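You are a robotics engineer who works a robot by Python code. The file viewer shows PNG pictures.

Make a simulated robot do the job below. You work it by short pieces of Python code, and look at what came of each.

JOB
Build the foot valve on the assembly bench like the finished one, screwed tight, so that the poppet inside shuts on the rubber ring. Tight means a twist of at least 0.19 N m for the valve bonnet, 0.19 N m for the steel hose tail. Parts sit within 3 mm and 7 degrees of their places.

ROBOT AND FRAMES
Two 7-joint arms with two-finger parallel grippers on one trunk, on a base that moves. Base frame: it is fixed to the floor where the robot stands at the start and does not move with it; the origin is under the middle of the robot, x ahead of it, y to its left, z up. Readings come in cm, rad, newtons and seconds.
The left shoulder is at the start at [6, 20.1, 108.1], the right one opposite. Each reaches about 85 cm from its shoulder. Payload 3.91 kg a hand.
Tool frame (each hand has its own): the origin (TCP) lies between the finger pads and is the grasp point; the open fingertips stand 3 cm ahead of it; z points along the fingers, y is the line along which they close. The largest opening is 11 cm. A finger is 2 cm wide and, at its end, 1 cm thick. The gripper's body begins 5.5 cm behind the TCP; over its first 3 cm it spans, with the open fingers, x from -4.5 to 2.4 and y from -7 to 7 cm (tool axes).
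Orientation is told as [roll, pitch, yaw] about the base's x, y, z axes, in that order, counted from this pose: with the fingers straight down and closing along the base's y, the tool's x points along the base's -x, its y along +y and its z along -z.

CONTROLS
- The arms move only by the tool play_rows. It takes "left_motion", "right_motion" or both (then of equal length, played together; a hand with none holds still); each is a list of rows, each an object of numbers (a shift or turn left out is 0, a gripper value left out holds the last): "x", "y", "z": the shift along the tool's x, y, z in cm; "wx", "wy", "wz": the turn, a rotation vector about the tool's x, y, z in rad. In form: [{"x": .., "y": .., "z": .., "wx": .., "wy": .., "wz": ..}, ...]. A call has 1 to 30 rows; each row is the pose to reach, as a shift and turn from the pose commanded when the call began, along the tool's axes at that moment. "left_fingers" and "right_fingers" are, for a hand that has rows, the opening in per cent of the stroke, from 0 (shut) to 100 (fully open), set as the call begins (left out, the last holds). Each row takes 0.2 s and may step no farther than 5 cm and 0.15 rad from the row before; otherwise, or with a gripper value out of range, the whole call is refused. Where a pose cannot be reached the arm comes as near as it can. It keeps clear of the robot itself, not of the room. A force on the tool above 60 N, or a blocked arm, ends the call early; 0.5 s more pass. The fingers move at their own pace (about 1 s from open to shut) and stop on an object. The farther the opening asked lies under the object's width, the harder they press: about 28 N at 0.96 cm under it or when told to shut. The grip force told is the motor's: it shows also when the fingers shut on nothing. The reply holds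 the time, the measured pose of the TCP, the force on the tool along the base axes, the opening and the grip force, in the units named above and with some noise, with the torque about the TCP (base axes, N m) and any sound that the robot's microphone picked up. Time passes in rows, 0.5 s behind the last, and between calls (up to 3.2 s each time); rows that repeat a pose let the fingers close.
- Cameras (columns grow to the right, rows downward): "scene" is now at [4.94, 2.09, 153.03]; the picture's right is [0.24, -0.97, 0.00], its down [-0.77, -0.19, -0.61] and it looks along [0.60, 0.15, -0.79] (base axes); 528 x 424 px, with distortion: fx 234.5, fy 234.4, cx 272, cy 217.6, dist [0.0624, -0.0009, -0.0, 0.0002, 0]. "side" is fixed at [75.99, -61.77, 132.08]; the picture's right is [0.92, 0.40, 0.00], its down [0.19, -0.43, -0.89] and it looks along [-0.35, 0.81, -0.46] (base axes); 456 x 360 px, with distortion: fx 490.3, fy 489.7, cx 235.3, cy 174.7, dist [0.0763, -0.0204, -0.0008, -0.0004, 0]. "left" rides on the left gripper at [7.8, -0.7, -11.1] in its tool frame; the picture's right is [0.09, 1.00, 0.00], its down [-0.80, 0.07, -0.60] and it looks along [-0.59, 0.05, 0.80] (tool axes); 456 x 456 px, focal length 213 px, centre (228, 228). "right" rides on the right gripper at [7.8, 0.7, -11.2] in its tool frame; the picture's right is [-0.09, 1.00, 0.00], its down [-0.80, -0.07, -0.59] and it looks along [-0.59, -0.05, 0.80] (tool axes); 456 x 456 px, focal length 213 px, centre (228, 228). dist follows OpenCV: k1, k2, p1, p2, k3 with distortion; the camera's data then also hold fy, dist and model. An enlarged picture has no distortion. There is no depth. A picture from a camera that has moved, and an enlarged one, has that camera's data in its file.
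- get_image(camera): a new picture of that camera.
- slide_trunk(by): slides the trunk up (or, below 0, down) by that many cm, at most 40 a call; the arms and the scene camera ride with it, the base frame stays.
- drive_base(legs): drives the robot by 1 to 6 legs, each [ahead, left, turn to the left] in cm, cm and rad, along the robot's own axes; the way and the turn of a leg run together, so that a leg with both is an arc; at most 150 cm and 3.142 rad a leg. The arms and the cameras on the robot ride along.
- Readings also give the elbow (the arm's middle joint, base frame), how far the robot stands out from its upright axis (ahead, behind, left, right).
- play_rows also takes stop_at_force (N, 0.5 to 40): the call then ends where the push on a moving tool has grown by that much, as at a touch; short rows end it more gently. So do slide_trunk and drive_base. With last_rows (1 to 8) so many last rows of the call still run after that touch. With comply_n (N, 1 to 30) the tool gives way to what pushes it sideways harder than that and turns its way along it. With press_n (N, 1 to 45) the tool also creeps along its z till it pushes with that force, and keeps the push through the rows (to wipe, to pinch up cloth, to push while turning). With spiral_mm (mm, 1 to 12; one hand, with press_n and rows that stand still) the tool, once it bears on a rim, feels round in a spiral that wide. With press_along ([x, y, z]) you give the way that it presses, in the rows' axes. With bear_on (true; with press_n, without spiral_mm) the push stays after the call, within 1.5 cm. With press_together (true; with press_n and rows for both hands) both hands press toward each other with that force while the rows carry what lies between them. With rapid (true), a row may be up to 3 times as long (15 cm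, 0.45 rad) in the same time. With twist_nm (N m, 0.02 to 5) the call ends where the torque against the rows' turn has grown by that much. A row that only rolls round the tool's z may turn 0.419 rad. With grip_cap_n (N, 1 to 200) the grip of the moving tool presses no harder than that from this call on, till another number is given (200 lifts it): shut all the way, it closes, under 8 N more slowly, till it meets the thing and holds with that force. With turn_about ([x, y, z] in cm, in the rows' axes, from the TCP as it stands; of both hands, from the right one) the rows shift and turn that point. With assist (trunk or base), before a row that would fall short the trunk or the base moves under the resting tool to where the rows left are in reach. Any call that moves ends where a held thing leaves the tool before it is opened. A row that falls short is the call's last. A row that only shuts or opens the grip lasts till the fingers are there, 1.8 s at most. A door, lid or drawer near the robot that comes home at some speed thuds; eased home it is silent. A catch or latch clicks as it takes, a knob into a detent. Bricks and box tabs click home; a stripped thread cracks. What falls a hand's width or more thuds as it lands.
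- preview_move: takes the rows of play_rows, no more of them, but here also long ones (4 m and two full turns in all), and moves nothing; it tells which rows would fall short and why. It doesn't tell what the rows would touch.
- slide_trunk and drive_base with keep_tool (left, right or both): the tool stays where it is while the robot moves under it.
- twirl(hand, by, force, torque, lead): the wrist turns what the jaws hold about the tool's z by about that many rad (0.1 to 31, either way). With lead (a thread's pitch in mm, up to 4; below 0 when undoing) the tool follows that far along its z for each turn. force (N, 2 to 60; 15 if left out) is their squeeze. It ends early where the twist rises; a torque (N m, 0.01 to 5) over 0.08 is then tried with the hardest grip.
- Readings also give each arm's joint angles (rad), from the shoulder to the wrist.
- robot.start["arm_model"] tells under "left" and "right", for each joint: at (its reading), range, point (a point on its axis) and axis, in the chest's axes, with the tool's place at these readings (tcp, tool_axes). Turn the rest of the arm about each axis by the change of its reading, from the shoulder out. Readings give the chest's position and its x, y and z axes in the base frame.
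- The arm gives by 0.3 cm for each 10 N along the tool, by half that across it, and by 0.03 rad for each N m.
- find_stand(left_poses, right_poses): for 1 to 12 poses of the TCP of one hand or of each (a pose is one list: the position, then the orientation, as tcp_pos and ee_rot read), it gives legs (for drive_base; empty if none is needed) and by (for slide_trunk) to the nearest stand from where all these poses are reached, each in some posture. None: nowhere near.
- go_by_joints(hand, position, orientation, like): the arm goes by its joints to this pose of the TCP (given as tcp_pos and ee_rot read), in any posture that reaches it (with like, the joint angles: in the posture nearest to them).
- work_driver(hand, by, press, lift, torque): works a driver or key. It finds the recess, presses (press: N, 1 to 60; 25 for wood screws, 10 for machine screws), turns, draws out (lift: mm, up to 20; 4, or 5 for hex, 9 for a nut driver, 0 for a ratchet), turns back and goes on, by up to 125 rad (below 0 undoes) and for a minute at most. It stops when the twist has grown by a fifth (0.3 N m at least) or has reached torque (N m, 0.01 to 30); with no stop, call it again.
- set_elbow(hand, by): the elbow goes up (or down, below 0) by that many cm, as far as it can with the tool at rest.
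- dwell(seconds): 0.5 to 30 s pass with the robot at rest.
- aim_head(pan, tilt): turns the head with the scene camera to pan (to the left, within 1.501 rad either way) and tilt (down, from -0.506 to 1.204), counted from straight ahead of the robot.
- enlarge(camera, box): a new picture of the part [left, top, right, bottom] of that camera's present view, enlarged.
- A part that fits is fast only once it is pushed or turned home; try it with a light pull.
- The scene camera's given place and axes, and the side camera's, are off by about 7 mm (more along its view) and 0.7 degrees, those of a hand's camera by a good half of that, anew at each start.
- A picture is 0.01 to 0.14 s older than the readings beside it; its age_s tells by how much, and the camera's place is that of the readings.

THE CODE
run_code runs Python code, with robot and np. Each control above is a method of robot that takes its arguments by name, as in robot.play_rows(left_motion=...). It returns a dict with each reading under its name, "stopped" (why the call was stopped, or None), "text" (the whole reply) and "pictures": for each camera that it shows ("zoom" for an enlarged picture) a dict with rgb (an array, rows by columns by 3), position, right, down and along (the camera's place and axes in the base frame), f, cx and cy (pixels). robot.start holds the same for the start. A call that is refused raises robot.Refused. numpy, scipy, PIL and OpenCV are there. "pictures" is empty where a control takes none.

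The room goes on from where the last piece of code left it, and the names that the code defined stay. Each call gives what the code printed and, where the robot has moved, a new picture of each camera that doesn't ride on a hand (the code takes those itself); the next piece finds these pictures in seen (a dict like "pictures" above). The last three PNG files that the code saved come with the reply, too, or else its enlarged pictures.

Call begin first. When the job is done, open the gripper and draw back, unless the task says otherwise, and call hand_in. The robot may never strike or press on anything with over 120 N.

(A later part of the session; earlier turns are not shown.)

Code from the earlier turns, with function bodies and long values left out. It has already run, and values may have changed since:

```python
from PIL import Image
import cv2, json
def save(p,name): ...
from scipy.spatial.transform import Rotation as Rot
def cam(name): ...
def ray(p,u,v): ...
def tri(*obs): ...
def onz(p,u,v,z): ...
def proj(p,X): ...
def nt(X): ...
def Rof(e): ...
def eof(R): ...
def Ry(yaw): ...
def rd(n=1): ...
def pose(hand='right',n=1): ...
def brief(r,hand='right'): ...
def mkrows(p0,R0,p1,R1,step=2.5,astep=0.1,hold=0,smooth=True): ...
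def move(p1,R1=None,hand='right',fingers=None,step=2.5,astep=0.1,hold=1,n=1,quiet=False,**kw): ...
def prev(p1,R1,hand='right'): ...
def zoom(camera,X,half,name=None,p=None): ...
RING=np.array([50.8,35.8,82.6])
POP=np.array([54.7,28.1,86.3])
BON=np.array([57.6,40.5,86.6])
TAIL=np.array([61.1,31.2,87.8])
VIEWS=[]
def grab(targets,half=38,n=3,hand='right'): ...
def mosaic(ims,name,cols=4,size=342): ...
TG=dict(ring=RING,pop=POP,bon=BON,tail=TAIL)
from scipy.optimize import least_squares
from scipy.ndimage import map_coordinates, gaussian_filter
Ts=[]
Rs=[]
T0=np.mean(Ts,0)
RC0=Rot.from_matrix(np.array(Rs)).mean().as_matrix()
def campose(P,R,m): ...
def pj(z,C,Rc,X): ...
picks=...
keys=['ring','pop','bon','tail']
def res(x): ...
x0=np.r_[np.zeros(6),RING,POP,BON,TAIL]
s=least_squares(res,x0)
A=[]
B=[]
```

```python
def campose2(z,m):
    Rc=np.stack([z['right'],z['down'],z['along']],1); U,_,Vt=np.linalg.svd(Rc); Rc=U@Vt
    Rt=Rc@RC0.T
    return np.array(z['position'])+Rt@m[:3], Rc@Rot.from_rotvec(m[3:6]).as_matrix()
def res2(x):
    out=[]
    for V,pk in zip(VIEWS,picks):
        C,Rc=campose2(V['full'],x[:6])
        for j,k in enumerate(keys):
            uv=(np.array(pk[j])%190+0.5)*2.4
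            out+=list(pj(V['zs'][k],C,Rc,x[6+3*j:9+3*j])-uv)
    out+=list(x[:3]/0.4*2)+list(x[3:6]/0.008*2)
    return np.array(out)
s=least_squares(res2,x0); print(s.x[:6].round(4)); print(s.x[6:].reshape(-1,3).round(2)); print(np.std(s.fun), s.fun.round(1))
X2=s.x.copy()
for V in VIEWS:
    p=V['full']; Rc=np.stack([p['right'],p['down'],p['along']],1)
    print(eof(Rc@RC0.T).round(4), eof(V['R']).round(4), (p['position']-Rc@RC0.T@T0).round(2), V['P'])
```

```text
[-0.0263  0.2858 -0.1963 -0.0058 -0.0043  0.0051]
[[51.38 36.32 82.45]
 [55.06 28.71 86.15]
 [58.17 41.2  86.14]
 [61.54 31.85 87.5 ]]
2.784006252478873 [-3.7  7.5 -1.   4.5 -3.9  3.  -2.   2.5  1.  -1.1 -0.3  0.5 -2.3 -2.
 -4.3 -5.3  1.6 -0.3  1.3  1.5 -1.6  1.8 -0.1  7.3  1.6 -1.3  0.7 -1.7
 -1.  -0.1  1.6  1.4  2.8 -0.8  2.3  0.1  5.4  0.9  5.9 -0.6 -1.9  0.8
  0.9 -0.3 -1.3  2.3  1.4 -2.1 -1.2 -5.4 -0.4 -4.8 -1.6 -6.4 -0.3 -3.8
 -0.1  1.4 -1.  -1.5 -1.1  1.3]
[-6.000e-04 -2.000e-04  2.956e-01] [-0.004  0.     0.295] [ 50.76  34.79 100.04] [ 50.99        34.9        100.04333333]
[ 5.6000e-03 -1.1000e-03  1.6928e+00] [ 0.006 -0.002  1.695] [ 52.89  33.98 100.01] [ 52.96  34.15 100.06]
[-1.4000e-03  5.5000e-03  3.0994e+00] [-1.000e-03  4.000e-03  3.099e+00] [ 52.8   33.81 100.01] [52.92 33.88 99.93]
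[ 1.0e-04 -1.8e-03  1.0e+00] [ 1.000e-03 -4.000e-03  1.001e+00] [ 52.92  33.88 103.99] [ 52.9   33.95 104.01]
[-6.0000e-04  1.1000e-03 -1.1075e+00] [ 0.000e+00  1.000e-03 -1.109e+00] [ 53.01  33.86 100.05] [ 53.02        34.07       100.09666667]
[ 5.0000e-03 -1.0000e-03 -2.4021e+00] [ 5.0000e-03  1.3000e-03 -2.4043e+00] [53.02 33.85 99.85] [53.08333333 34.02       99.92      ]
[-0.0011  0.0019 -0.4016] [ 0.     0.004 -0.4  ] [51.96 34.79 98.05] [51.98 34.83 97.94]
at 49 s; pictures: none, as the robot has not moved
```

```python
def circ(c,r,N=72,a=None):
    if a is None: a=np.arange(N)*2*np.pi/N
    return np.stack([c[0]+r*np.cos(a),c[1]+r*np.sin(a),c[2]+0*a],1)
def edges(z,uv,w=8,sig=1.0,minG=4):
    im=z.setdefault('_g%s'%sig,gaussian_filter(z['rgb'].astype(float),(sig,sig,0)))
    t=np.roll(uv,-1,0)-np.roll(uv,1,0); nrm=np.stack([t[:,1],-t[:,0]],1); nrm/=np.linalg.norm(nrm,axis=1)[:,None]
    ss=np.arange(-w,w+.01,0.25)
    pts=uv[:,None,:]+ss[None,:,None]*nrm[:,None,:]
    prof=np.stack([map_coordinates(im[...,c],[pts[...,1],pts[...,0]],order=1,mode='nearest') for c in range(3)],-1)
    g=np.linalg.norm(np.gradient(prof,0.25,axis=1),axis=2)
    g2=g*np.exp(-0.5*(ss/(0.8*w))**2)[None]
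    i=g2.argmax(1); G=g[np.arange(len(i)),i]
    H,W=im.shape[:2]
    ok=(G>minG)&(i>1)&(i<len(ss)-2)&(uv[:,0]>w)&(uv[:,0]<W-w)&(uv[:,1]>w)&(uv[:,1]<H-w)
    return uv+ss[i][:,None]*nrm+0.5*0, ok
def cres(z,C,Rc,c,r,pts):
    # residual (px approx) of image points to horizontal circle
    d=np.c_[(pts[:,0]+0.5-z['cx'])/z['f'],(pts[:,1]+0.5-z['cy'])/z['f'],np.ones(len(pts))]@Rc.T
    s=(c[2]-C[2])/d[:,2]; X=C+d*s[:,None]
    return (np.hypot(X[:,0]-c[0],X[:,1]-c[1])-r)*z['f']/s
def draw(z,C,Rc,circles,pts=None,sc=1):
    im=np.ascontiguousarray(z['rgb']).astype(np.uint8).copy()
    if sc!=1: im=cv2.resize(im,None,fx=sc,fy=sc,interpolation=cv2.INTER_CUBIC)
    for c,r in circles:
        for u,v in pj(z,C,Rc,circ(c,r,48)): cv2.circle(im,(int((u*sc-.5)*16),int((v*sc-.5)*16)),16,(0,255,0),-1,cv2.LINE_AA,4)
    return im
# per-picture fit
FE={'ring':[(0,1.2),(0,1.83)],'pop':[(-1.35,1.75)],'bon':[(0,1.2),(0,1.58)],'tail':[(0,0.88),(0,1.14)]}
ims=[];OBS=[]
for vi,(V,pk) in enumerate(zip(VIEWS,picks)):
    C,Rc=campose2(V['full'],X2[:6])
    for j,k in enumerate(keys):
        z=V['zs'][k]; c=X2[6+3*j:9+3*j].copy()+[0,0,FE[k][0][0]]; rs=np.array([f[1] for f in FE[k]])
        for w in (10,6,4,3):
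            E=[edges(z,pj(z,C,Rc,circ(c,r))-0.5,w) for r in rs]
            def f(x): return np.concatenate([cres(z,C,Rc,[x[0],x[1],c[2]],x[2+i],e[ok]) for i,(e,ok) in enumerate(E)])
            s=least_squares(f,np.r_[c[:2],rs],loss='cauchy',f_scale=0.7); c[:2]=s.x[:2]; rs=s.x[2:]
        print(vi,k,c.round(2),rs.round(3),np.median(abs(s.fun)).round(2))
        OBS.append((vi,k,z,[e[ok] for e,ok in E]))
        ims.append(draw(z,C,Rc,[(c,r) for r in rs]))
mosaic(ims,'a.png',cols=8,size=190)
```

```text
0 ring [51.32 36.36 82.45] [1.338 1.982] 0.29
0 pop [54.89 28.71 84.8 ] [1.876] 0.02
0 bon [58.23 41.1  86.14] [1.271 1.582] 0.75
0 tail [61.42 31.85 87.5 ] [0.939 1.191] 0.02
1 ring [51.4  36.41 82.45] [1.338 1.982] 0.25
1 pop [55.02 28.7  84.8 ] [1.871] 0.2
1 bon [58.22 41.16 86.14] [1.34  1.585] 0.94
1 tail [61.48 31.87 87.5 ] [0.937 1.193] 0.01
2 ring [51.31 36.41 82.45] [1.339 1.988] 0.29
2 pop [55.04 28.73 84.8 ] [1.875] 0.21
2 bon [58.13 41.06 86.14] [1.212 1.544] 0.78
2 tail [61.46 31.85 87.5 ] [0.938 1.189] 0.01
3 ring [51.46 36.34 82.45] [1.34  1.984] 0.25
3 pop [55.05 28.64 84.8 ] [1.884] 0.25
3 bon [58.07 41.15 86.14] [1.45  1.588] 0.7
3 tail [61.57 31.82 87.5 ] [0.938 1.196] 0.01
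4 ring [51.32 36.24 82.45] [1.34  1.983] 0.19
4 pop [54.96 28.65 84.8 ] [1.875] 0.22
4 bon [58.16 41.24 86.14] [1.269 1.581] 0.63
4 tail [61.44 31.76 87.5 ] [0.937 1.187] 0.01
5 ring [51.34 36.31 82.45] [1.338 1.982] 0.25
5 pop [55.07 28.72 84.8 ] [1.867] 0.03
5 bon [58.23 41.08 86.14] [1.183 1.583] 0.4
5 tail [61.48 31.82 87.5 ] [0.934 1.183] 0.01
6 ring [51.43 36.32 82.45] [1.26  2.014] 0.98
6 pop [55.09 28.68 84.8 ] [1.877] 0.01
6 bon [58.17 41.25 86.14] [1.27  1.591] 0.62
6 tail [61.62 31.78 87.5 ] [0.94  1.192] 0.02
at 49 s; pictures: a.png
```

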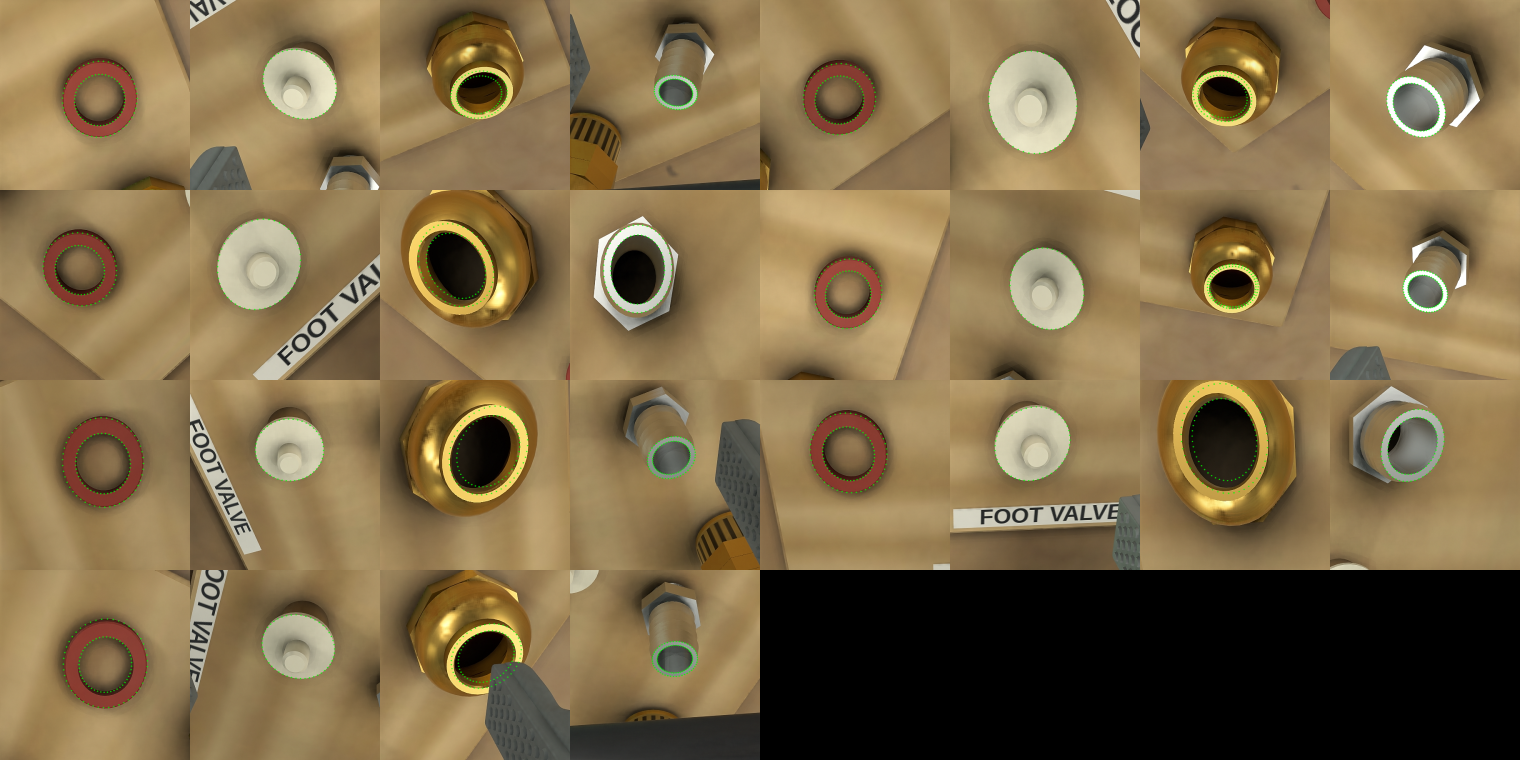

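```python
def edges(z,uv,w=8,sig=1.0,minG=4):
    key='_g%s'%sig
    if key not in z: z[key]=gaussian_filter(z['rgb'].astype(float),(sig,sig,0))
    im=z[key]
    t=np.roll(uv,-1,0)-np.roll(uv,1,0); nrm=np.stack([t[:,1],-t[:,0]],1); nrm/=np.linalg.norm(nrm,axis=1)[:,None]
    ss=np.arange(-w-1,w+1.01,0.25)
    pts=uv[:,None,:]+ss[None,:,None]*nrm[:,None,:]
    prof=np.stack([map_coordinates(im[...,c],[pts[...,1],pts[...,0]],order=1,mode='nearest') for c in range(3)],-1)
    g=np.linalg.norm(gaussian_filter(prof,(0,2,0),order=(0,1,0),mode='nearest')*4,axis=2)
    g2=g*np.exp(-0.5*(ss/(1.0*w))**2)[None]
    i=g2.argmax(1); n=len(ss); ar=np.arange(len(i))
    for _ in range(4):
        i=np.clip(i,1,n-2); i=i+(g[ar,i+1]>g[ar,i])*1-((g[ar,i-1]>g[ar,i])&(g[ar,i+1]<=g[ar,i]))*1
    i=np.clip(i,1,n-2); G=g[ar,i]
    den=g[ar,i-1]-2*G+g[ar,i+1]; off=np.where(den<-1e-9,0.5*(g[ar,i-1]-g[ar,i+1])/np.minimum(den,-1e-9),0); off=np.clip(off,-1,1)
    H,W=im.shape[:2]
    ok=(G>minG)&(i>2)&(i<n-3)&(uv[:,0]>w)&(uv[:,0]<W-w)&(uv[:,1]>w)&(uv[:,1]<H-w)
    return uv+(ss[i]+off*0.25)[:,None]*nrm, ok
def fitone(z,C,Rc,c,rs,ws=(10,6,4,3),fixr=False,dz=None,mask=None):
    c=np.array(c,float); rs=np.array(rs,float); dz=np.zeros(len(rs)) if dz is None else np.array(dz)
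    for w in ws:
        E=[edges(z,pj(z,C,Rc,circ(c+[0,0,d],r))-0.5,w) for r,d in zip(rs,dz)]
        if mask is not None: E=[(e,ok&mask(i,e)) for i,(e,ok) in enumerate(E)]
        def f(x): return np.concatenate([cres(z,C,Rc,[x[0],x[1],c[2]+dz[i]],rs[i] if fixr else x[2+i],e[ok]) for i,(e,ok) in enumerate(E)])
        s=least_squares(f,c[:2] if fixr else np.r_[c[:2],rs],loss='cauchy',f_scale=0.5); c[:2]=s.x[:2]
        if not fixr: rs=s.x[2:]
    return c,rs,[e[ok] for e,ok in E],np.median(abs(s.fun))
FE={'ring':[(0,1.34),(0,1.98)],'pop':[(-1.35,1.875)],'bon':[(0,1.3),(0,1.68)],'tail':[(0,0.937),(0,1.19)]}
ims=[];OBS=[]
for vi,(V,pk) in enumerate(zip(VIEWS,picks)):
    C,Rc=campose2(V['full'],X2[:6])
    for j,k in enumerate(keys):
        z=V['zs'][k]; c=X2[6+3*j:9+3*j].copy()+[0,0,FE[k][0][0]]
        c,rs,E,m=fitone(z,C,Rc,c,[f[1] for f in FE[k]],ws=(10,8,6,4,3))
        if k=='bon': print(vi,k,c.round(2),rs.round(3),m.round(2))
        OBS.append((vi,k,z,E)); ims.append(draw(z,C,Rc,[(c,r) for r in rs]))
mosaic(ims[2::4],'a.png',cols=4,size=300)
def BA(src,sp=0.08,sr=0.002):
    nv=len(VIEWS)
    def un(x):
        return x[:6],x[6:18].reshape(4,3),x[18:25],x[25:].reshape(nv,6)
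    ridx={'ring':[0,1],'pop':[2],'bon':[3,4],'tail':[5,6]}
    def f(x):
        m,cs,rs,dv=un(x); out=[]
        cp=[]
        for V,d in zip(VIEWS,dv):
            C,Rc=campose2(V['full'],m) if src==2 else campose(V['P'],V['R'],m)
            cp.append((C+d[:3],Rot.from_rotvec(d[3:]).as_matrix()@Rc))
        for vi,k,z,E in OBS:
            for e,ri in zip(E,ridx[k]):
                r=cres(z,*cp[vi],cs[keys.index(k)],rs[ri],e)
                out.append(np.sign(r)*np.sqrt(np.log1p((r/0.4)**2))*0.5)
        out+= [m[:3]/0.4,m[3:]/0.007,(dv[:,:3]/sp).ravel(),(dv[:,3:]/sr).ravel()]
        return np.concatenate(out)
    cs=X2[6:].reshape(4,3).copy(); cs[1,2]-=1.35
    x=np.r_[X2[:6],cs.ravel(),1.34,1.98,1.875,1.3,1.68,.937,1.19,np.zeros(6*nv)]
    s=least_squares(f,x,x_scale='jac',max_nfev=60)
    m,cs,rs,dv=un(s.x); print('src',src,'cost',s.cost); print(m.round(4)); print(cs.round(3)); print(rs.round(3)); print(np.c_[dv[:,:3].round(3),(dv[:,3:]*1000).round(1)])
    return m,cs,rs,dv
np.set_printoptions(suppress=True,linewidth=160)
B1=BA(1);B2=BA(2)
```

```text
0 bon [58.11 41.23 86.14] [1.419 1.747] 0.12
1 bon [58.14 41.32 86.14] [1.422 1.75 ] 0.11
2 bon [58.04 41.28 86.14] [1.43  1.755] 0.1
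3 bon [58.23 41.24 86.14] [1.421 1.75 ] 0.12
4 bon [58.1  41.08 86.14] [1.421 1.743] 0.09
5 bon [58.08 41.14 86.14] [1.422 1.742] 0.09
6 bon [58.3  41.14 86.14] [1.422 1.747] 0.14
src 1 cost 133.93699233381443
[ 0.0358  0.1231 -0.0126 -0.0038  0.004   0.0028]
[[51.427 36.476 82.048]
 [55.167 28.754 84.177]
 [58.172 41.382 85.885]
 [61.65  31.984 87.085]]
[1.349 1.995 1.902 1.426 1.751 0.945 1.199]
[[-0.067 -0.026  0.027  1.6    0.7    0.1  ]
 [ 0.006 -0.091 -0.024 -0.1   -0.6   -1.2  ]
 [-0.053  0.037  0.046  0.2   -1.2   -0.6  ]
 [ 0.103  0.04  -0.027 -0.4    0.3   -0.   ]
 [ 0.075 -0.039 -0.064 -0.3   -0.4    1.2  ]
 [-0.022 -0.007 -0.036 -0.8    0.9    0.7  ]
 [-0.04   0.087  0.078 -0.9   -0.4   -0.2  ]]
src 2 cost 130.0466381968499
[ 0.0637  0.1091 -0.0157 -0.0037  0.0041  0.0026]
[[51.342 36.353 81.995]
 [55.091 28.619 84.129]
 [58.1   41.272 85.837]
 [61.586 31.857 87.04 ]]
[1.351 1.999 1.906 1.428 1.754 0.947 1.202]
[[ 0.072 -0.008  0.015 -0.8   -0.5    0.1  ]
 [ 0.002 -0.031  0.024  0.5   -0.1    1.   ]
 [-0.017 -0.018 -0.044 -0.7    0.    -1.   ]
 [ 0.012  0.004 -0.001  1.1    0.4    0.7  ]
 [ 0.036  0.041 -0.021 -0.2   -0.7   -0.2  ]
 [-0.034 -0.004  0.05   0.3   -0.5   -1.6  ]
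 [-0.069  0.018 -0.022 -0.3    1.3    0.9  ]]
at 49 s; pictures: a.png
```

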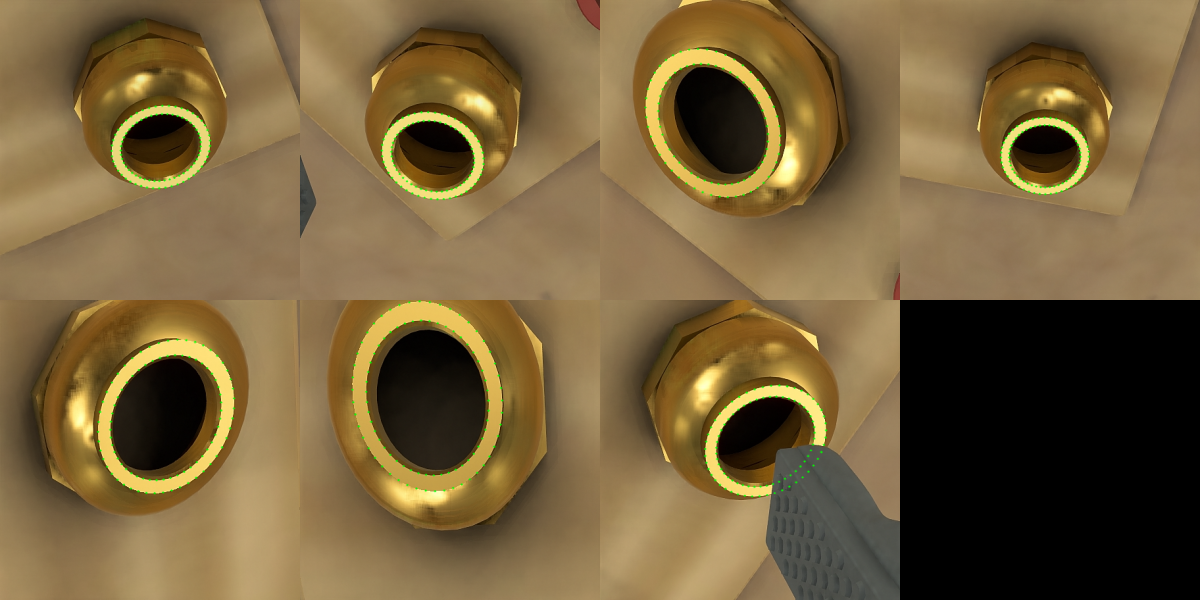

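```python
M=B2[0].copy(); 
RING,POP,BON,TAIL=[c.copy() for c in B2[1]]
PV=VIEWS; VIEWS=[]
BODY=np.array([65.0,-10.2,87.7])
r=move([54,30,105],Ry(0.296))
r=move([64.5,-10.2,101],Ry(0.296)); print(r['right_joint angles'],r['right_elbow'])
grab(dict(body=BODY))
for dy,z_ in [(1.5,98),(2.8,98),(0.0,96),(-1.5,98),(-2.7,98)]:
    r=move([64.8,-10.2,z_],Ry(0.296+dy),astep=0.12)
    if r['stopped']: break
    grab(dict(body=BODY))
r=move([64.8,-10.2,100],Ry(0.296),astep=0.12)
mosaic([z for V in VIEWS for z in V['zs'].values()],'a.png',cols=3,size=456)
```

```text
stop: None | pos [53.89, 30.13, 105.0] rot [-0.004, 0.006, 0.288] F [-0.6, 0.2, 0.8] None T [0.05, 0.0, -0.01] w 11.01 g 0.1
    ["right joints allow a turn about the tool's z of: [3.142, -3.316]"]
stop: None | pos [59.89, 8.14, 102.8] rot [-0.001, 0.0, 0.3] F [0.1, -0.6, 0.3] None T [0.0, 0.0, -0.02] w 11.01 g 0.2
    ['right hand out of reach, approached as far as the arm can: row 10 (row 10: joint 1 at its end (1 is at the shoulder); short by 2.7 cm and 0.0 rad)', "right joints allow a turn about the tool's z of: [3.665, -2.269]"]
[2.26, -1.138, 1.546, 1.567, 0.867, 1.37, -0.677] [30.81, 19.05, 129.51]
stop: None | pos [59.99, 8.12, 102.79] rot [-0.003, -0.006, 0.318] F [0.7, -0.4, 0.0] None T [-0.02, 0.02, -0.02] w 11.01 g 0.1
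    ['right hand out of reach, approached as far as the arm can: row 1 (row 1: joint 1 at its end (1 is at the shoulder); short by 1.0 cm and 0.052 rad)', "right joints allow a turn about the tool's z of: [3.665, -2.269]"]
stop: None | pos [60.0, 7.91, 102.79] rot [0.0, -0.014, 0.359] F [1.5, 0.2, 0.3] None T [-0.01, 0.02, -0.02] w 11.01 g 0.0
    ['right hand out of reach, approached as far as the arm can: row 1 (row 1: joint 1 at its end (1 is at the shoulder); short by 0.4 cm and 0.035 rad)', "right joints allow a turn about the tool's z of: [3.665, -2.269]"]
stop: None | pos [60.0, 7.91, 102.8] rot [-0.002, -0.014, 0.357] F [0.5, -0.2, 0.2] None T [0.0, 0.0, -0.02] w 11.01 g 0.0
    ['right hand out of reach, approached as far as the arm can: row 1 (row 1: joint 1 at its end (1 is at the shoulder); short by 1.8 cm and 0.0 rad)', "right joints allow a turn about the tool's z of: [3.665, -2.269]"]
stop: None | pos [60.25, 7.89, 103.0] rot [-0.003, -0.023, 0.349] F [-0.3, -0.1, 0.0] None T [-0.01, 0.02, 0.0] w 11.01 g 0.0
    ['right hand out of reach, approached as far as the arm can: row 1 (row 1: joint 1 at its end (1 is at the shoulder); short by 0.9 cm and 0.07 rad)', "right joints allow a turn about the tool's z of: [3.665, -2.269]"]
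stop: None | pos [60.21, 7.88, 102.98] rot [-0.006, -0.031, 0.324] F [-0.5, 0.2, -0.6] None T [0.0, 0.0, 0.02] w 11.01 g 0.0
    ['right hand out of reach, approached as far as the arm can: row 1 (row 1: joint 1 at its end (1 is at the shoulder); short by 0.4 cm and 0.052 rad)', "right joints allow a turn about the tool's z of: [3.665, -2.269]"]
stop: None | pos [60.21, 7.89, 102.97] rot [-0.006, -0.03, 0.325] F [-0.1, -1.2, 0.5] None T [-0.01, -0.01, -0.04] w 11.01 g 0.1
    ['right hand out of reach, approached as far as the arm can: row 1 (row 1: joint 1 at its end (1 is at the shoulder); short by 1.7 cm and 0.0 rad)', "right joints allow a turn about the tool's z of: [3.665, -2.269]"]
at 69 s; pictures: scene, side, a.png
```

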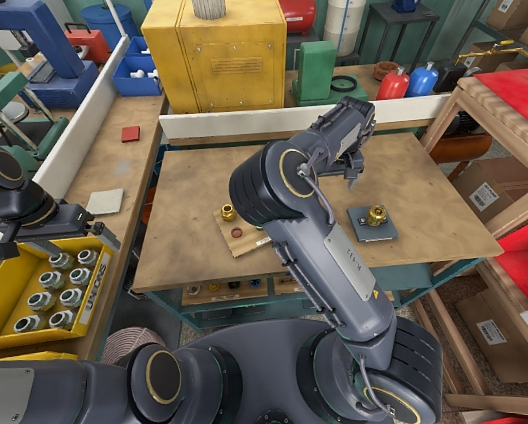

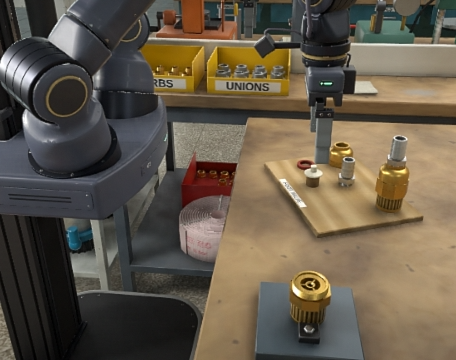

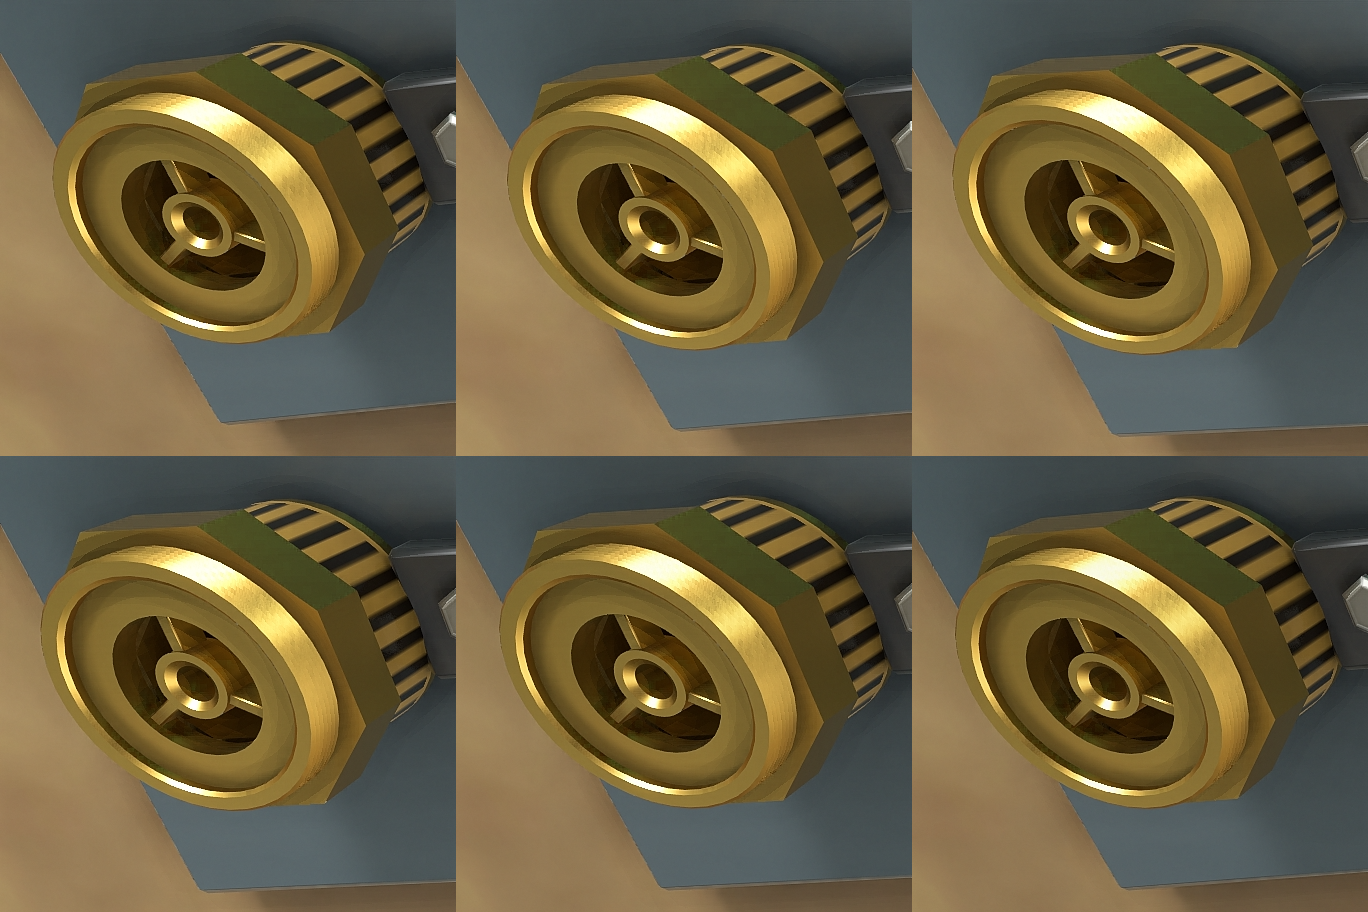

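```python
AM=robot.start['arm_model']
r=robot.dwell(seconds=0.5); CH=np.array(r['chest position']); CA=np.array(r['chest axes']).T
def fk(q,hand='right'):
    A=AM[hand]; Rr=np.eye(3); tt=np.zeros(3); pts=[]
    for i in range(7):
        a=np.array(A['axis'][i]); a/=np.linalg.norm(a); p=np.array(A['point'][i])
        pts.append(CH+CA@(Rr@p+tt))
        Ri=Rot.from_rotvec(a*(q[i]-A['at'][i])).as_matrix()
        tt=Rr@(p-Ri@p)+tt; Rr=Rr@Ri
    return CH+CA@(Rr@np.array(A['tcp'])+tt), CA@Rr@np.array(A['tool_axes']).T, pts
q=r['right_joint angles']; P,R,pts=fk(q); print(P,eof(R),pts[3],r['right_tcp_pos'],r['right_ee_rot'],r['right_elbow'])
def ik(P,R,q0,hand='right',q3=None):
    rg=np.array(AM[hand]['range'])
    def f(q):
        p,Rr,_=fk(q,hand); o=list(p-P)+list(20*Rot.from_matrix(Rr@R.T).as_rotvec())+list(0.01*(q-q0))
        if q3 is not None: o.append(3*(q[2]-q3))
        return np.array(o)
    s=least_squares(f,np.clip(q0,rg[:,0]+.01,rg[:,1]-.01),bounds=(rg[:,0],rg[:,1])); return s.x,np.linalg.norm(s.fun[:6])
for q3 in (-0.8,-0.4,0,0.4,0.8):
  for nm,P in [('body',[65,-10,92]),('mid',[60,8,104]),('ring',[51.3,36.4,84.5]),('bon',[58.1,41.3,85]),('tail',[61.6,32,87])]:
    q,e=ik(np.array(P),Ry(0.296),np.array([0,0.6,q3,1.4,0,1.2,0]),q3=q3); print(q3,nm,q.round(2),round(e,2),fk(q)[2][3].round(1))
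```

```text
[ 60.06495964   7.57054956 103.04833431] [-0.00336723 -0.02959773  0.32214842] [ 31.15789874  18.87803949 129.95566327] [60.21, 7.89, 102.98] [-0.006, -0.03, 0.325] [31.35, 18.87, 130.15]
-0.8 body [-0.11  0.77 -0.8   1.48  0.27  0.91 -0.63] 0.0 [ 41.8  -1.9 131.7]
-0.8 mid [-0.63  0.61 -0.8   1.54  0.08  1.12 -0.1 ] 0.0 [ 32.4   2.6 138. ]
-0.8 ring [-0.96  1.38 -0.8   1.29  0.65  0.94  0.18] 0.0 [ 28.9  24.8 123.4]
-0.8 bon [-0.77  1.53 -0.8   0.78  0.56  1.18  0.32] 0.0 [ 34.6  24.6 117.5]
-0.8 tail [-0.71  1.35 -0.8   1.05  0.53  1.07  0.11] 0.0 [ 36.4  21.1 122.4]
-0.4 body [ 0.13  0.67 -0.4   1.48 -0.1   0.89 -0.37] 0.0 [ 40.8  -8.1 132.2]
-0.4 mid [-0.37  0.52 -0.4   1.54 -0.17  1.13  0.09] 0.0 [ 33.9  -2.7 137.8]
-0.4 ring [-0.76  1.24 -0.4   1.29  0.12  0.84  0.5 ] 0.0 [ 35.   19.9 125.8]
-0.4 bon [-0.64  1.44 -0.4   0.78  0.11  1.12  0.49] 0.0 [ 38.3  21.4 119. ]
-0.4 tail [-0.54  1.24 -0.4   1.05  0.06  1.01  0.35] 0.0 [ 40.4  16.2 124. ]
0 body [ 0.39  0.63 -0.    1.48 -0.41  0.93 -0.16] 0.0 [ 40.2 -13.4 131.1]
0 mid [-0.09  0.49 -0.    1.54 -0.38  1.17  0.25] 0.0 [ 35.4  -7.  136.6]
0 ring [-0.52  1.2  -0.    1.29 -0.4   0.87  0.81] 0.0 [ 40.7  15.  125. ]
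0 bon [-0.5   1.41 -0.    0.78 -0.34  1.14  0.67] 0.0 [ 41.9  18.  118.5]
0 tail [-0.35  1.21 -0.    1.05 -0.38  1.04  0.57] 0.0 [ 44.2  11.4 123.2]
0.4 body [ 0.65  0.67  0.4   1.48 -0.69  1.02  0.02] 0.0 [ 39.7 -18.3 128.7]
0.4 mid [ 0.19  0.52  0.4   1.54 -0.57  1.24  0.39] 0.0 [ 37.2 -10.8 134.6]
0.4 ring [-0.29  1.24  0.4   1.29 -0.85  1.02  1.06] 0.0 [ 45.6  10.5 121.4]
0.4 bon [-0.35  1.44  0.4   0.78 -0.77  1.23  0.82] 0.0 [ 45.1  15.  116.1]
0.4 tail [-0.16  1.24  0.4   1.05 -0.79  1.15  0.76] 0.0 [ 47.5   7.2 120.1]
0.8 body [ 0.88  0.77  0.8   1.48 -0.96  1.17  0.18] 0.0 [ 39.4 -23.1 124.6]
0.8 mid [ 0.44  0.61  0.8   1.54 -0.78  1.35  0.54] 0.0 [ 39.5 -14.5 131.2]
0.8 ring [-0.08  1.38  0.8   1.29 -1.24  1.24  1.2 ] 0.0 [ 49.2   6.9 115. ]
0.8 bon [-0.22  1.53  0.8   0.78 -1.18  1.36  0.91] 0.0 [ 47.2  12.8 112. ]
0.8 tail [ 0.    1.35  0.8   1.05 -1.18  1.33  0.88] 0.0 [ 50.   4. 115.]
at 70 s; pictures: scene, side
```

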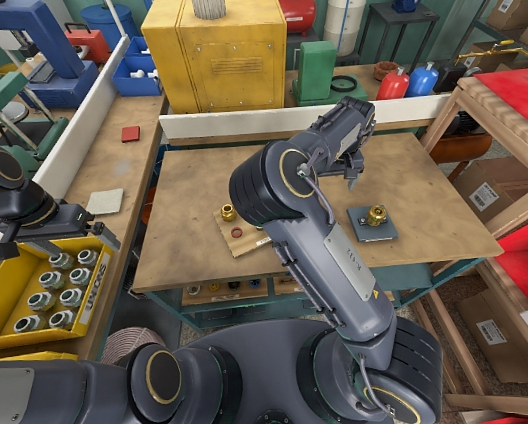

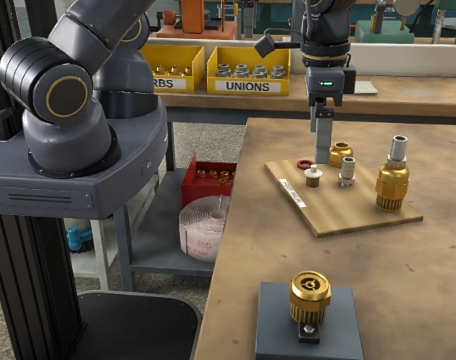

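```python
r=move([52,12,117],Ry(0.296)); q0=np.array(r['right_joint angles']); print(q0)
Pt=np.array([52,5,117.])
q1,e=ik(Pt,Ry(0.296),np.array([0,0.3,0,1.5,-0.3,1.2,0]),q3=0.0); print(q1.round(2),e)
for s in np.linspace(0,1,9):
    P,R,pts=fk(q0+(q1-q0)*s); print(P.round(1),R[:,2].round(2),pts[3].round(1))
```

```text
stop: None | pos [52.02, 11.84, 117.01] rot [0.0, 0.001, 0.293] F [-0.2, 0.2, -0.8] None T [-0.03, -0.01, -0.03] w 11.01 g 0.0
    ["right joints allow a turn about the tool's z of: [3.665, -3.142]"]
[ 1.922 -1.004  1.304  1.504  0.686  1.672 -0.496]
[-0.22  0.16  0.    1.57 -0.34  1.5   0.26] 2.891635178247536e-06
[ 52.   11.7 117. ] [-0.  0. -1.] [ 21.6  17.9 134.3]
[ 48.3  10.2 124.5] [ 0.16  0.05 -0.99] [ 14.9  13.2 137.6]
[ 45.2   7.  129.2] [ 0.25  0.13 -0.96] [ 10.4   6.9 139.6]
[ 43.8   3.2 131.1] [ 0.28  0.21 -0.94] [  8.4  -0.1 140.5]
[ 44.2   0.1 130.6] [ 0.26  0.27 -0.93] [  9.1  -6.5 140.6]
[ 46.1  -1.4 128.1] [ 0.19  0.29 -0.94] [ 12.1 -11.4 140.4]
[ 48.5  -0.8 124.6] [ 0.1   0.26 -0.96] [ 16.6 -14.1 140. ]
[ 50.6   1.6 120.7] [ 0.03  0.16 -0.99] [ 21.4 -14.1 139.8]
[ 52.   5. 117.] [-0.  0. -1.] [ 25.6 -11.5 139.9]
at 72 s; pictures: scene, side
```

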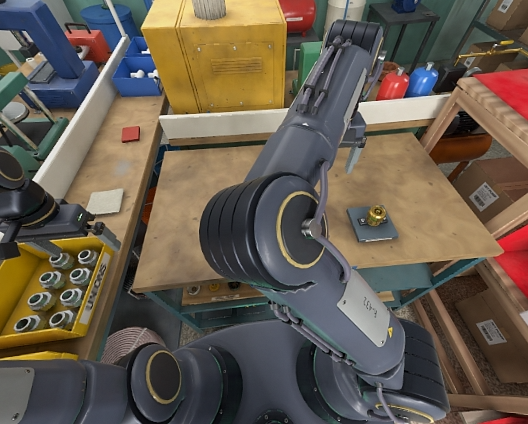

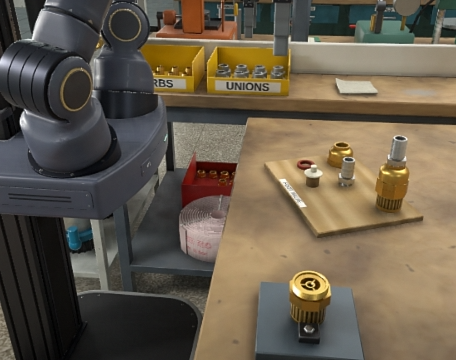

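```python
Pm=np.array([46,0,118.])
def ik1(P,R,q0,q1,hand='right'):
    rg=np.array(AM[hand]['range'])
    def f(q):
        p,Rr,_=fk(q,hand); return np.array(list(p-P)+list(20*Rot.from_matrix(Rr@R.T).as_rotvec())+list(0.01*(q-q0))+[3*(q[0]-q1)])
    s=least_squares(f,q0,bounds=(rg[:,0],rg[:,1])); return s.x,np.linalg.norm(s.fun[:6])
qm,e=ik1(Pm,Ry(0.296),np.array([1.2,-0.1,1.2,1.6,-0.2,1.5,0]),1.2); print(qm.round(2),e)
for qa,qb in ((q0,qm),(qm,q1)):
  for s in np.linspace(0,1,7):
    P,R,pts=fk(qa+(qb-qa)*s); print(P.round(1),R[:,2].round(2),CA.T@(pts[3]-CH)//1)
```

```text
[ 1.2  -0.25  1.15  1.75 -0.12  1.47 -0.04] 3.961848065385981e-06
[ 52.   11.7 117. ] [-0.  0. -1.] [15. -2. 26.]
[ 49.8   9.6 119.5] [ 0.03  0.01 -1.  ] [11. -4. 28.]
[ 48.    7.2 120.9] [ 0.04  0.02 -1.  ] [ 8. -8. 31.]
[ 46.7   4.9 121.4] [ 0.04  0.02 -1.  ] [  5. -12.  32.]
[ 46.    2.8 120.9] [ 0.03  0.02 -1.  ] [  3. -16.  33.]
[ 45.8   1.1 119.8] [ 0.01  0.01 -1.  ] [  2. -20.  33.]
[ 46.   0. 118.] [-0.  0. -1.] [  2. -25.  33.]
[ 46.   0. 118.] [-0.  0. -1.] [  2. -25.  33.]
[ 46.7  -0.3 119.1] [ 0.03  0.05 -1.  ] [  2. -27.  32.]
[ 47.7  -0.2 119.4] [ 0.04  0.09 -1.  ] [  2. -30.  32.]
[ 48.8   0.3 119.1] [ 0.03  0.11 -0.99] [  4. -32.  31.]
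[ 50.    1.4 118.4] [ 0.01  0.1  -0.99] [  6. -33.  31.]
[ 51.1   3.  117.6] [-0.    0.06 -1.  ] [  8. -32.  31.]
[ 52.   5. 117.] [-0.  0. -1.] [ 10. -31.  31.]
at 72 s; pictures: none, as the robot has not moved
```

```python
def short(r): return bool(r['stopped']) or 'out of reach' in r['text']
r=robot.go_by_joints(hand='right',position=[float(a) for a in Pm],orientation=[0,0,0.296],like=[float(a) for a in qm]); brief(r); print(r['right_joint angles'],r['right_elbow'])
if not short(r):
    r=robot.go_by_joints(hand='right',position=[float(a) for a in Pt],orientation=[0,0,0.296],like=[float(a) for a in q1]); brief(r); print(r['right_joint angles'],r['right_elbow'])
prev([64.8,-10.2,100],Ry(0.296))
```

```text
stop: None | pos [46.0, -0.02, 117.88] rot [0.001, 0.0, 0.293] F [0.7, -0.6, 0.3] None T [0.01, -0.02, -0.03] w 11.01 g 0.0
[1.258, -0.293, 1.164, 1.752, -0.079, 1.47, -0.096] [15.55, -6.28, 141.53]
stop: None | pos [51.99, 4.89, 117.1] rot [0.0, 0.001, 0.297] F [0.2, 0.3, 0.1] None T [0.02, 0.01, 0.02] w 11.01 g 0.0
[-0.171, 0.15, 0.058, 1.578, -0.351, 1.501, 0.271] [25.82, -11.9, 139.81]
every row is in reach
at 79 s; pictures: scene, side
```

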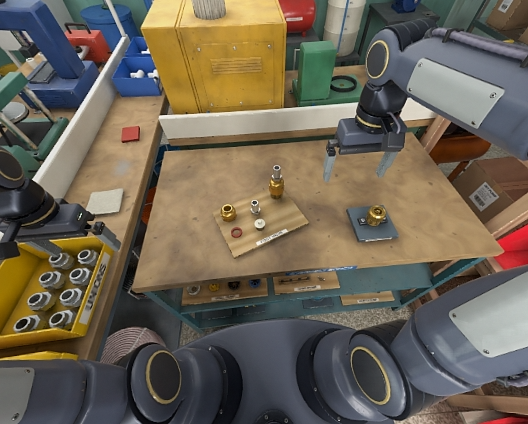

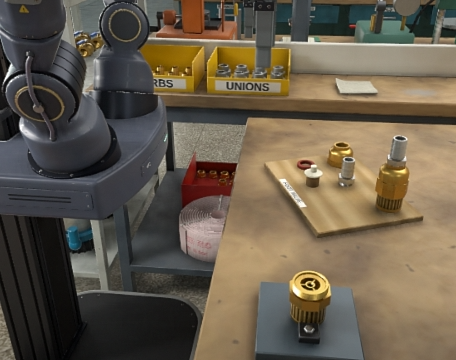

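```python
OV=VIEWS; VIEWS=[]
def pose(hand='right',n=1):
    r=robot.dwell(seconds=0.5); return np.array(r[hand+'_tcp_pos']),Rof(r[hand+'_ee_rot'])
for dy,z_ in [(0,101),(1.3,97),(2.5,97),(0.0,94),(-1.4,97),(-2.6,97)]:
    r=move([64.8,-10.2,z_],Ry(0.296+dy),astep=0.12)
    if short(r): break
    grab(dict(body=BODY))
r=move([64.8,-10.2,100],Ry(0.296),astep=0.12); print(r['right_joint angles'],r['right_elbow'])
mosaic([z for V in VIEWS for z in V['zs'].values()],'a.png',cols=3,size=456)
```

```text
stop: None | pos [64.7, -10.2, 101.01] rot [0.002, 0.001, 0.295] F [-0.1, 0.5, -0.6] None T [0.0, -0.04, -0.02] w 11.01 g 0.1
    ["right joints allow a turn about the tool's z of: [4.014, -2.967]"]
stop: None | pos [64.95, -10.06, 96.92] rot [0.001, -0.002, 1.6] F [0.3, -0.4, 0.3] None T [-0.01, 0.02, 0.01] w 11.01 g 0.0
    ["right joints allow a turn about the tool's z of: [5.411, -1.745]"]
stop: None | pos [64.69, -10.25, 97.05] rot [-0.003, -0.003, 2.8] F [0.6, 0.4, -0.3] None T [0.04, -0.01, 0.0] w 11.01 g 0.1
    ["right joints allow a turn about the tool's z of: [6.283, -0.524]"]
stop: None | pos [64.95, -10.22, 93.85] rot [-0.007, -0.004, 0.291] F [0.0, 0.4, -0.3] None T [0.02, 0.01, 0.0] w 11.01 g 0.0
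    ["right joints allow a turn about the tool's z of: [4.189, -3.142]"]
stop: None | pos [64.7, -10.22, 97.0] rot [-0.002, 0.002, -1.106] F [1.1, -0.5, 0.0] None T [-0.02, -0.07, 0.03] w 11.01 g 0.0
    ["right joints allow a turn about the tool's z of: [2.793, -4.363]"]
stop: None | pos [64.96, -10.18, 97.13] rot [0.001, 0.0, -2.304] F [0.2, -0.1, 0.1] None T [0.0, 0.0, -0.01] w 11.01 g 0.1
    ["right joints allow a turn about the tool's z of: [1.571, -5.585]"]
stop: None | pos [64.72, -10.28, 99.84] rot [0.002, -0.004, 0.297] F [1.5, 0.3, 0.3] None T [-0.02, 0.03, 0.04] w 11.01 g 0.0
    ["right joints allow a turn about the tool's z of: [4.189, -2.967]"]
[0.175, 0.503, -0.243, 1.44, -0.232, 1.086, -0.288] [36.86, -10.56, 135.1]
at 110 s; pictures: scene, side, a.png
```

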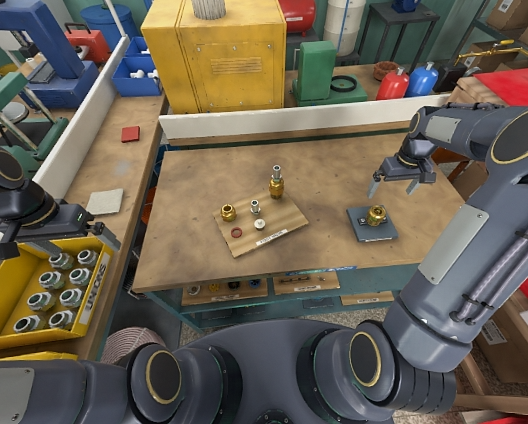

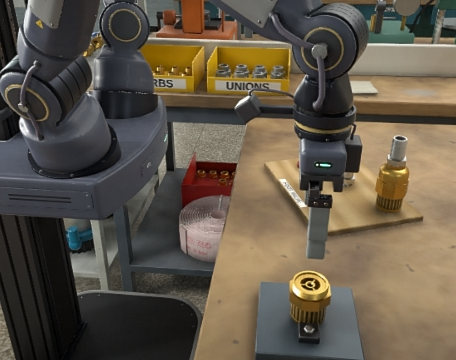

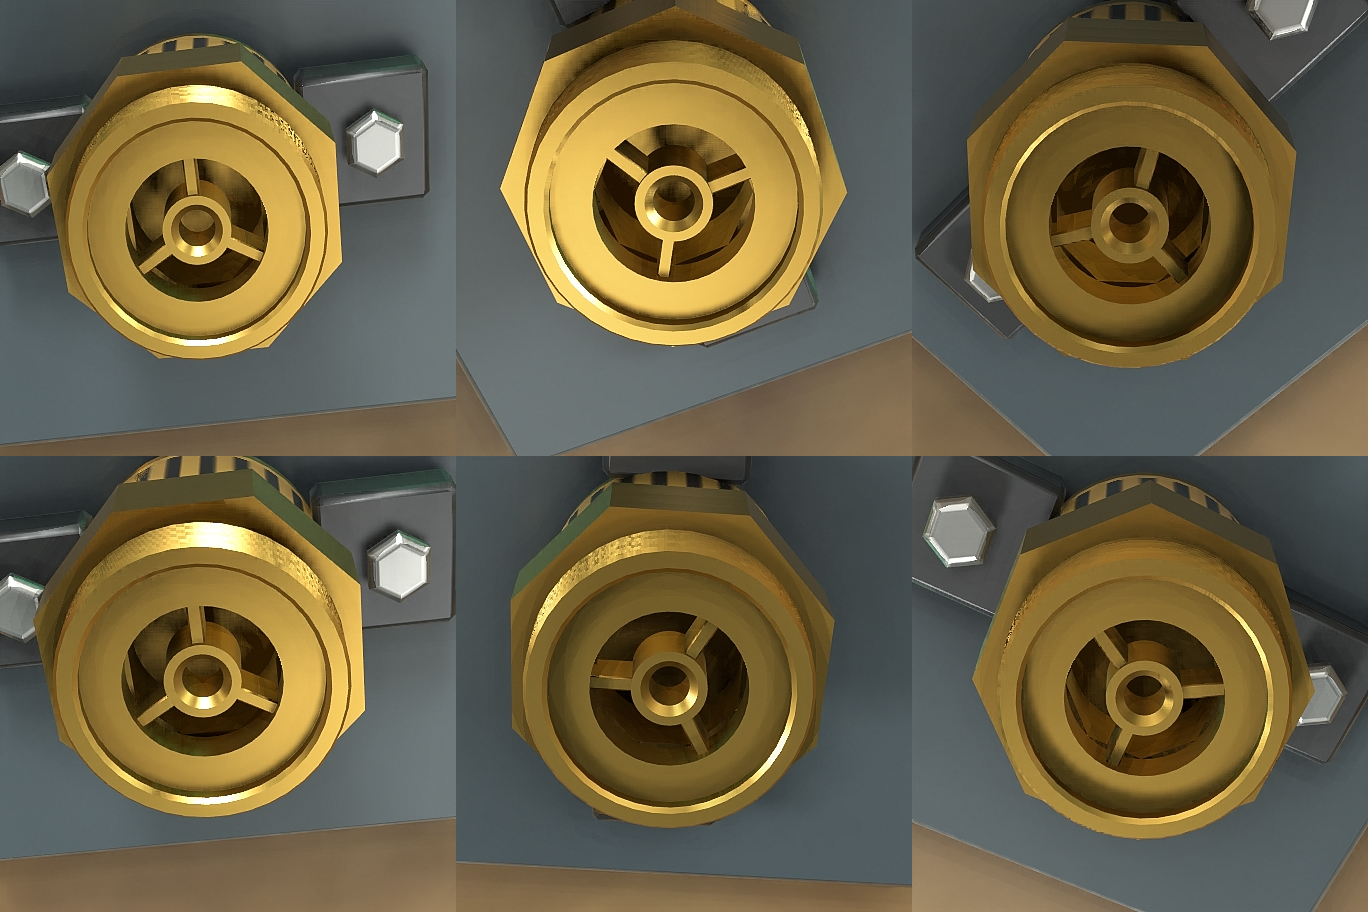

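```python
def rayc(z,u,v,m=None):
    C,Rc=campose2(z,M if m is None else m); d=Rc@np.array([(u-z['cx'])/z['f'],(v-z['cy'])/z['f'],1]); return C,d/np.linalg.norm(d)
def tric(obs):
    A=np.zeros((3,3));b=np.zeros(3);rs=[]
    for z,u,v in obs:
        o,d=rayc(z,u,v);Mx=np.eye(3)-np.outer(d,d);A+=Mx;b+=Mx@o;rs.append((o,Mx))
    X=np.linalg.solve(A,b); return X,[round(float(np.linalg.norm(Mx@(X-o))),2) for o,Mx in rs]
def onzc(z,u,v,h):
    o,d=rayc(z,u,v); return o+d*(h-o[2])/d[2]
pk=[(197,229),(218,203),(218,224),(203,224),(213,232),(231,240)]
ZB=[V['zs']['body'] for V in VIEWS]
HUB,e=tric([(z,u+.5,v+.5) for z,(u,v) in zip(ZB,pk)]); print(HUB,e)
z=ZB[3]
for nm,uv in [('hub',(165,226)),('hole',(122,228)),('riminner',(78,235)),('rimouter',(56,238)),('oct',(36,171))]:
    print(nm,np.linalg.norm(onzc(z,*uv,HUB[2])-onzc(z,*pk[3],HUB[2])))
ims=[]
for z,(u,v) in zip(ZB,pk):
    C,Rc=campose2(z,M); c=onzc(z,u+.5,v+.5,HUB[2])
    c1,r1,_,m1=fitone(z,C,Rc,c,[0.66],ws=(4,3))
    c2,r2,_,m2=fitone(z,C,Rc,c,[1.37],ws=(8,5,3))
    c3,r3,_,m3=fitone(z,C,Rc,c+[0,0,0.3],[2.5],ws=(8,5,3))
    print(c1.round(2),r1.round(2),m1.round(2),'|',c2.round(2),r2.round(2),m2.round(2),'|',c3.round(2),r3.round(2),m3.round(2))
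    ims.append(draw(z,C,Rc,[(c1,r1[0]),(c2,r2[0]),(c3,r3[0])]))
mosaic(ims,'a.png',cols=3,size=456)
```

```text
[ 65.01177175 -10.43390771  87.67577605] [0.1, 0.13, 0.15, 0.04, 0.09, 0.08]
hub 0.6453799038032353
hole 1.3771842286903555
riminner 2.1419861401560394
rimouter 2.525786684432399
oct 2.887328202862586
[ 65.11 -10.51  87.68] [0.66] 0.08 | [ 65.14 -10.51  87.68] [1.36] 0.08 | [ 65.08 -10.51  87.98] [2.47] 0.68
[ 64.96 -10.54  87.68] [0.66] 0.06 | [ 64.97 -10.51  87.68] [1.36] 0.06 | [ 64.96 -10.57  87.98] [2.47] 0.63
[ 64.95 -10.27  87.68] [0.66] 0.07 | [ 64.91 -10.25  87.68] [1.37] 0.07 | [ 64.94 -10.26  87.98] [2.49] 0.34
[ 65.02 -10.4   87.68] [0.66] 0.06 | [ 65.07 -10.4   87.68] [1.37] 0.06 | [ 65.07 -10.4   87.98] [2.44] 0.11
[ 65.05 -10.37  87.68] [0.66] 0.07 | [ 65.06 -10.4   87.68] [1.36] 0.08 | [ 65.05 -10.37  87.98] [2.47] 0.3
[ 64.99 -10.55  87.68] [0.66] 0.07 | [ 64.96 -10.58  87.68] [1.37] 0.07 | [ 65.   -10.51  87.98] [2.52] 0.73
at 110 s; pictures: a.png
```

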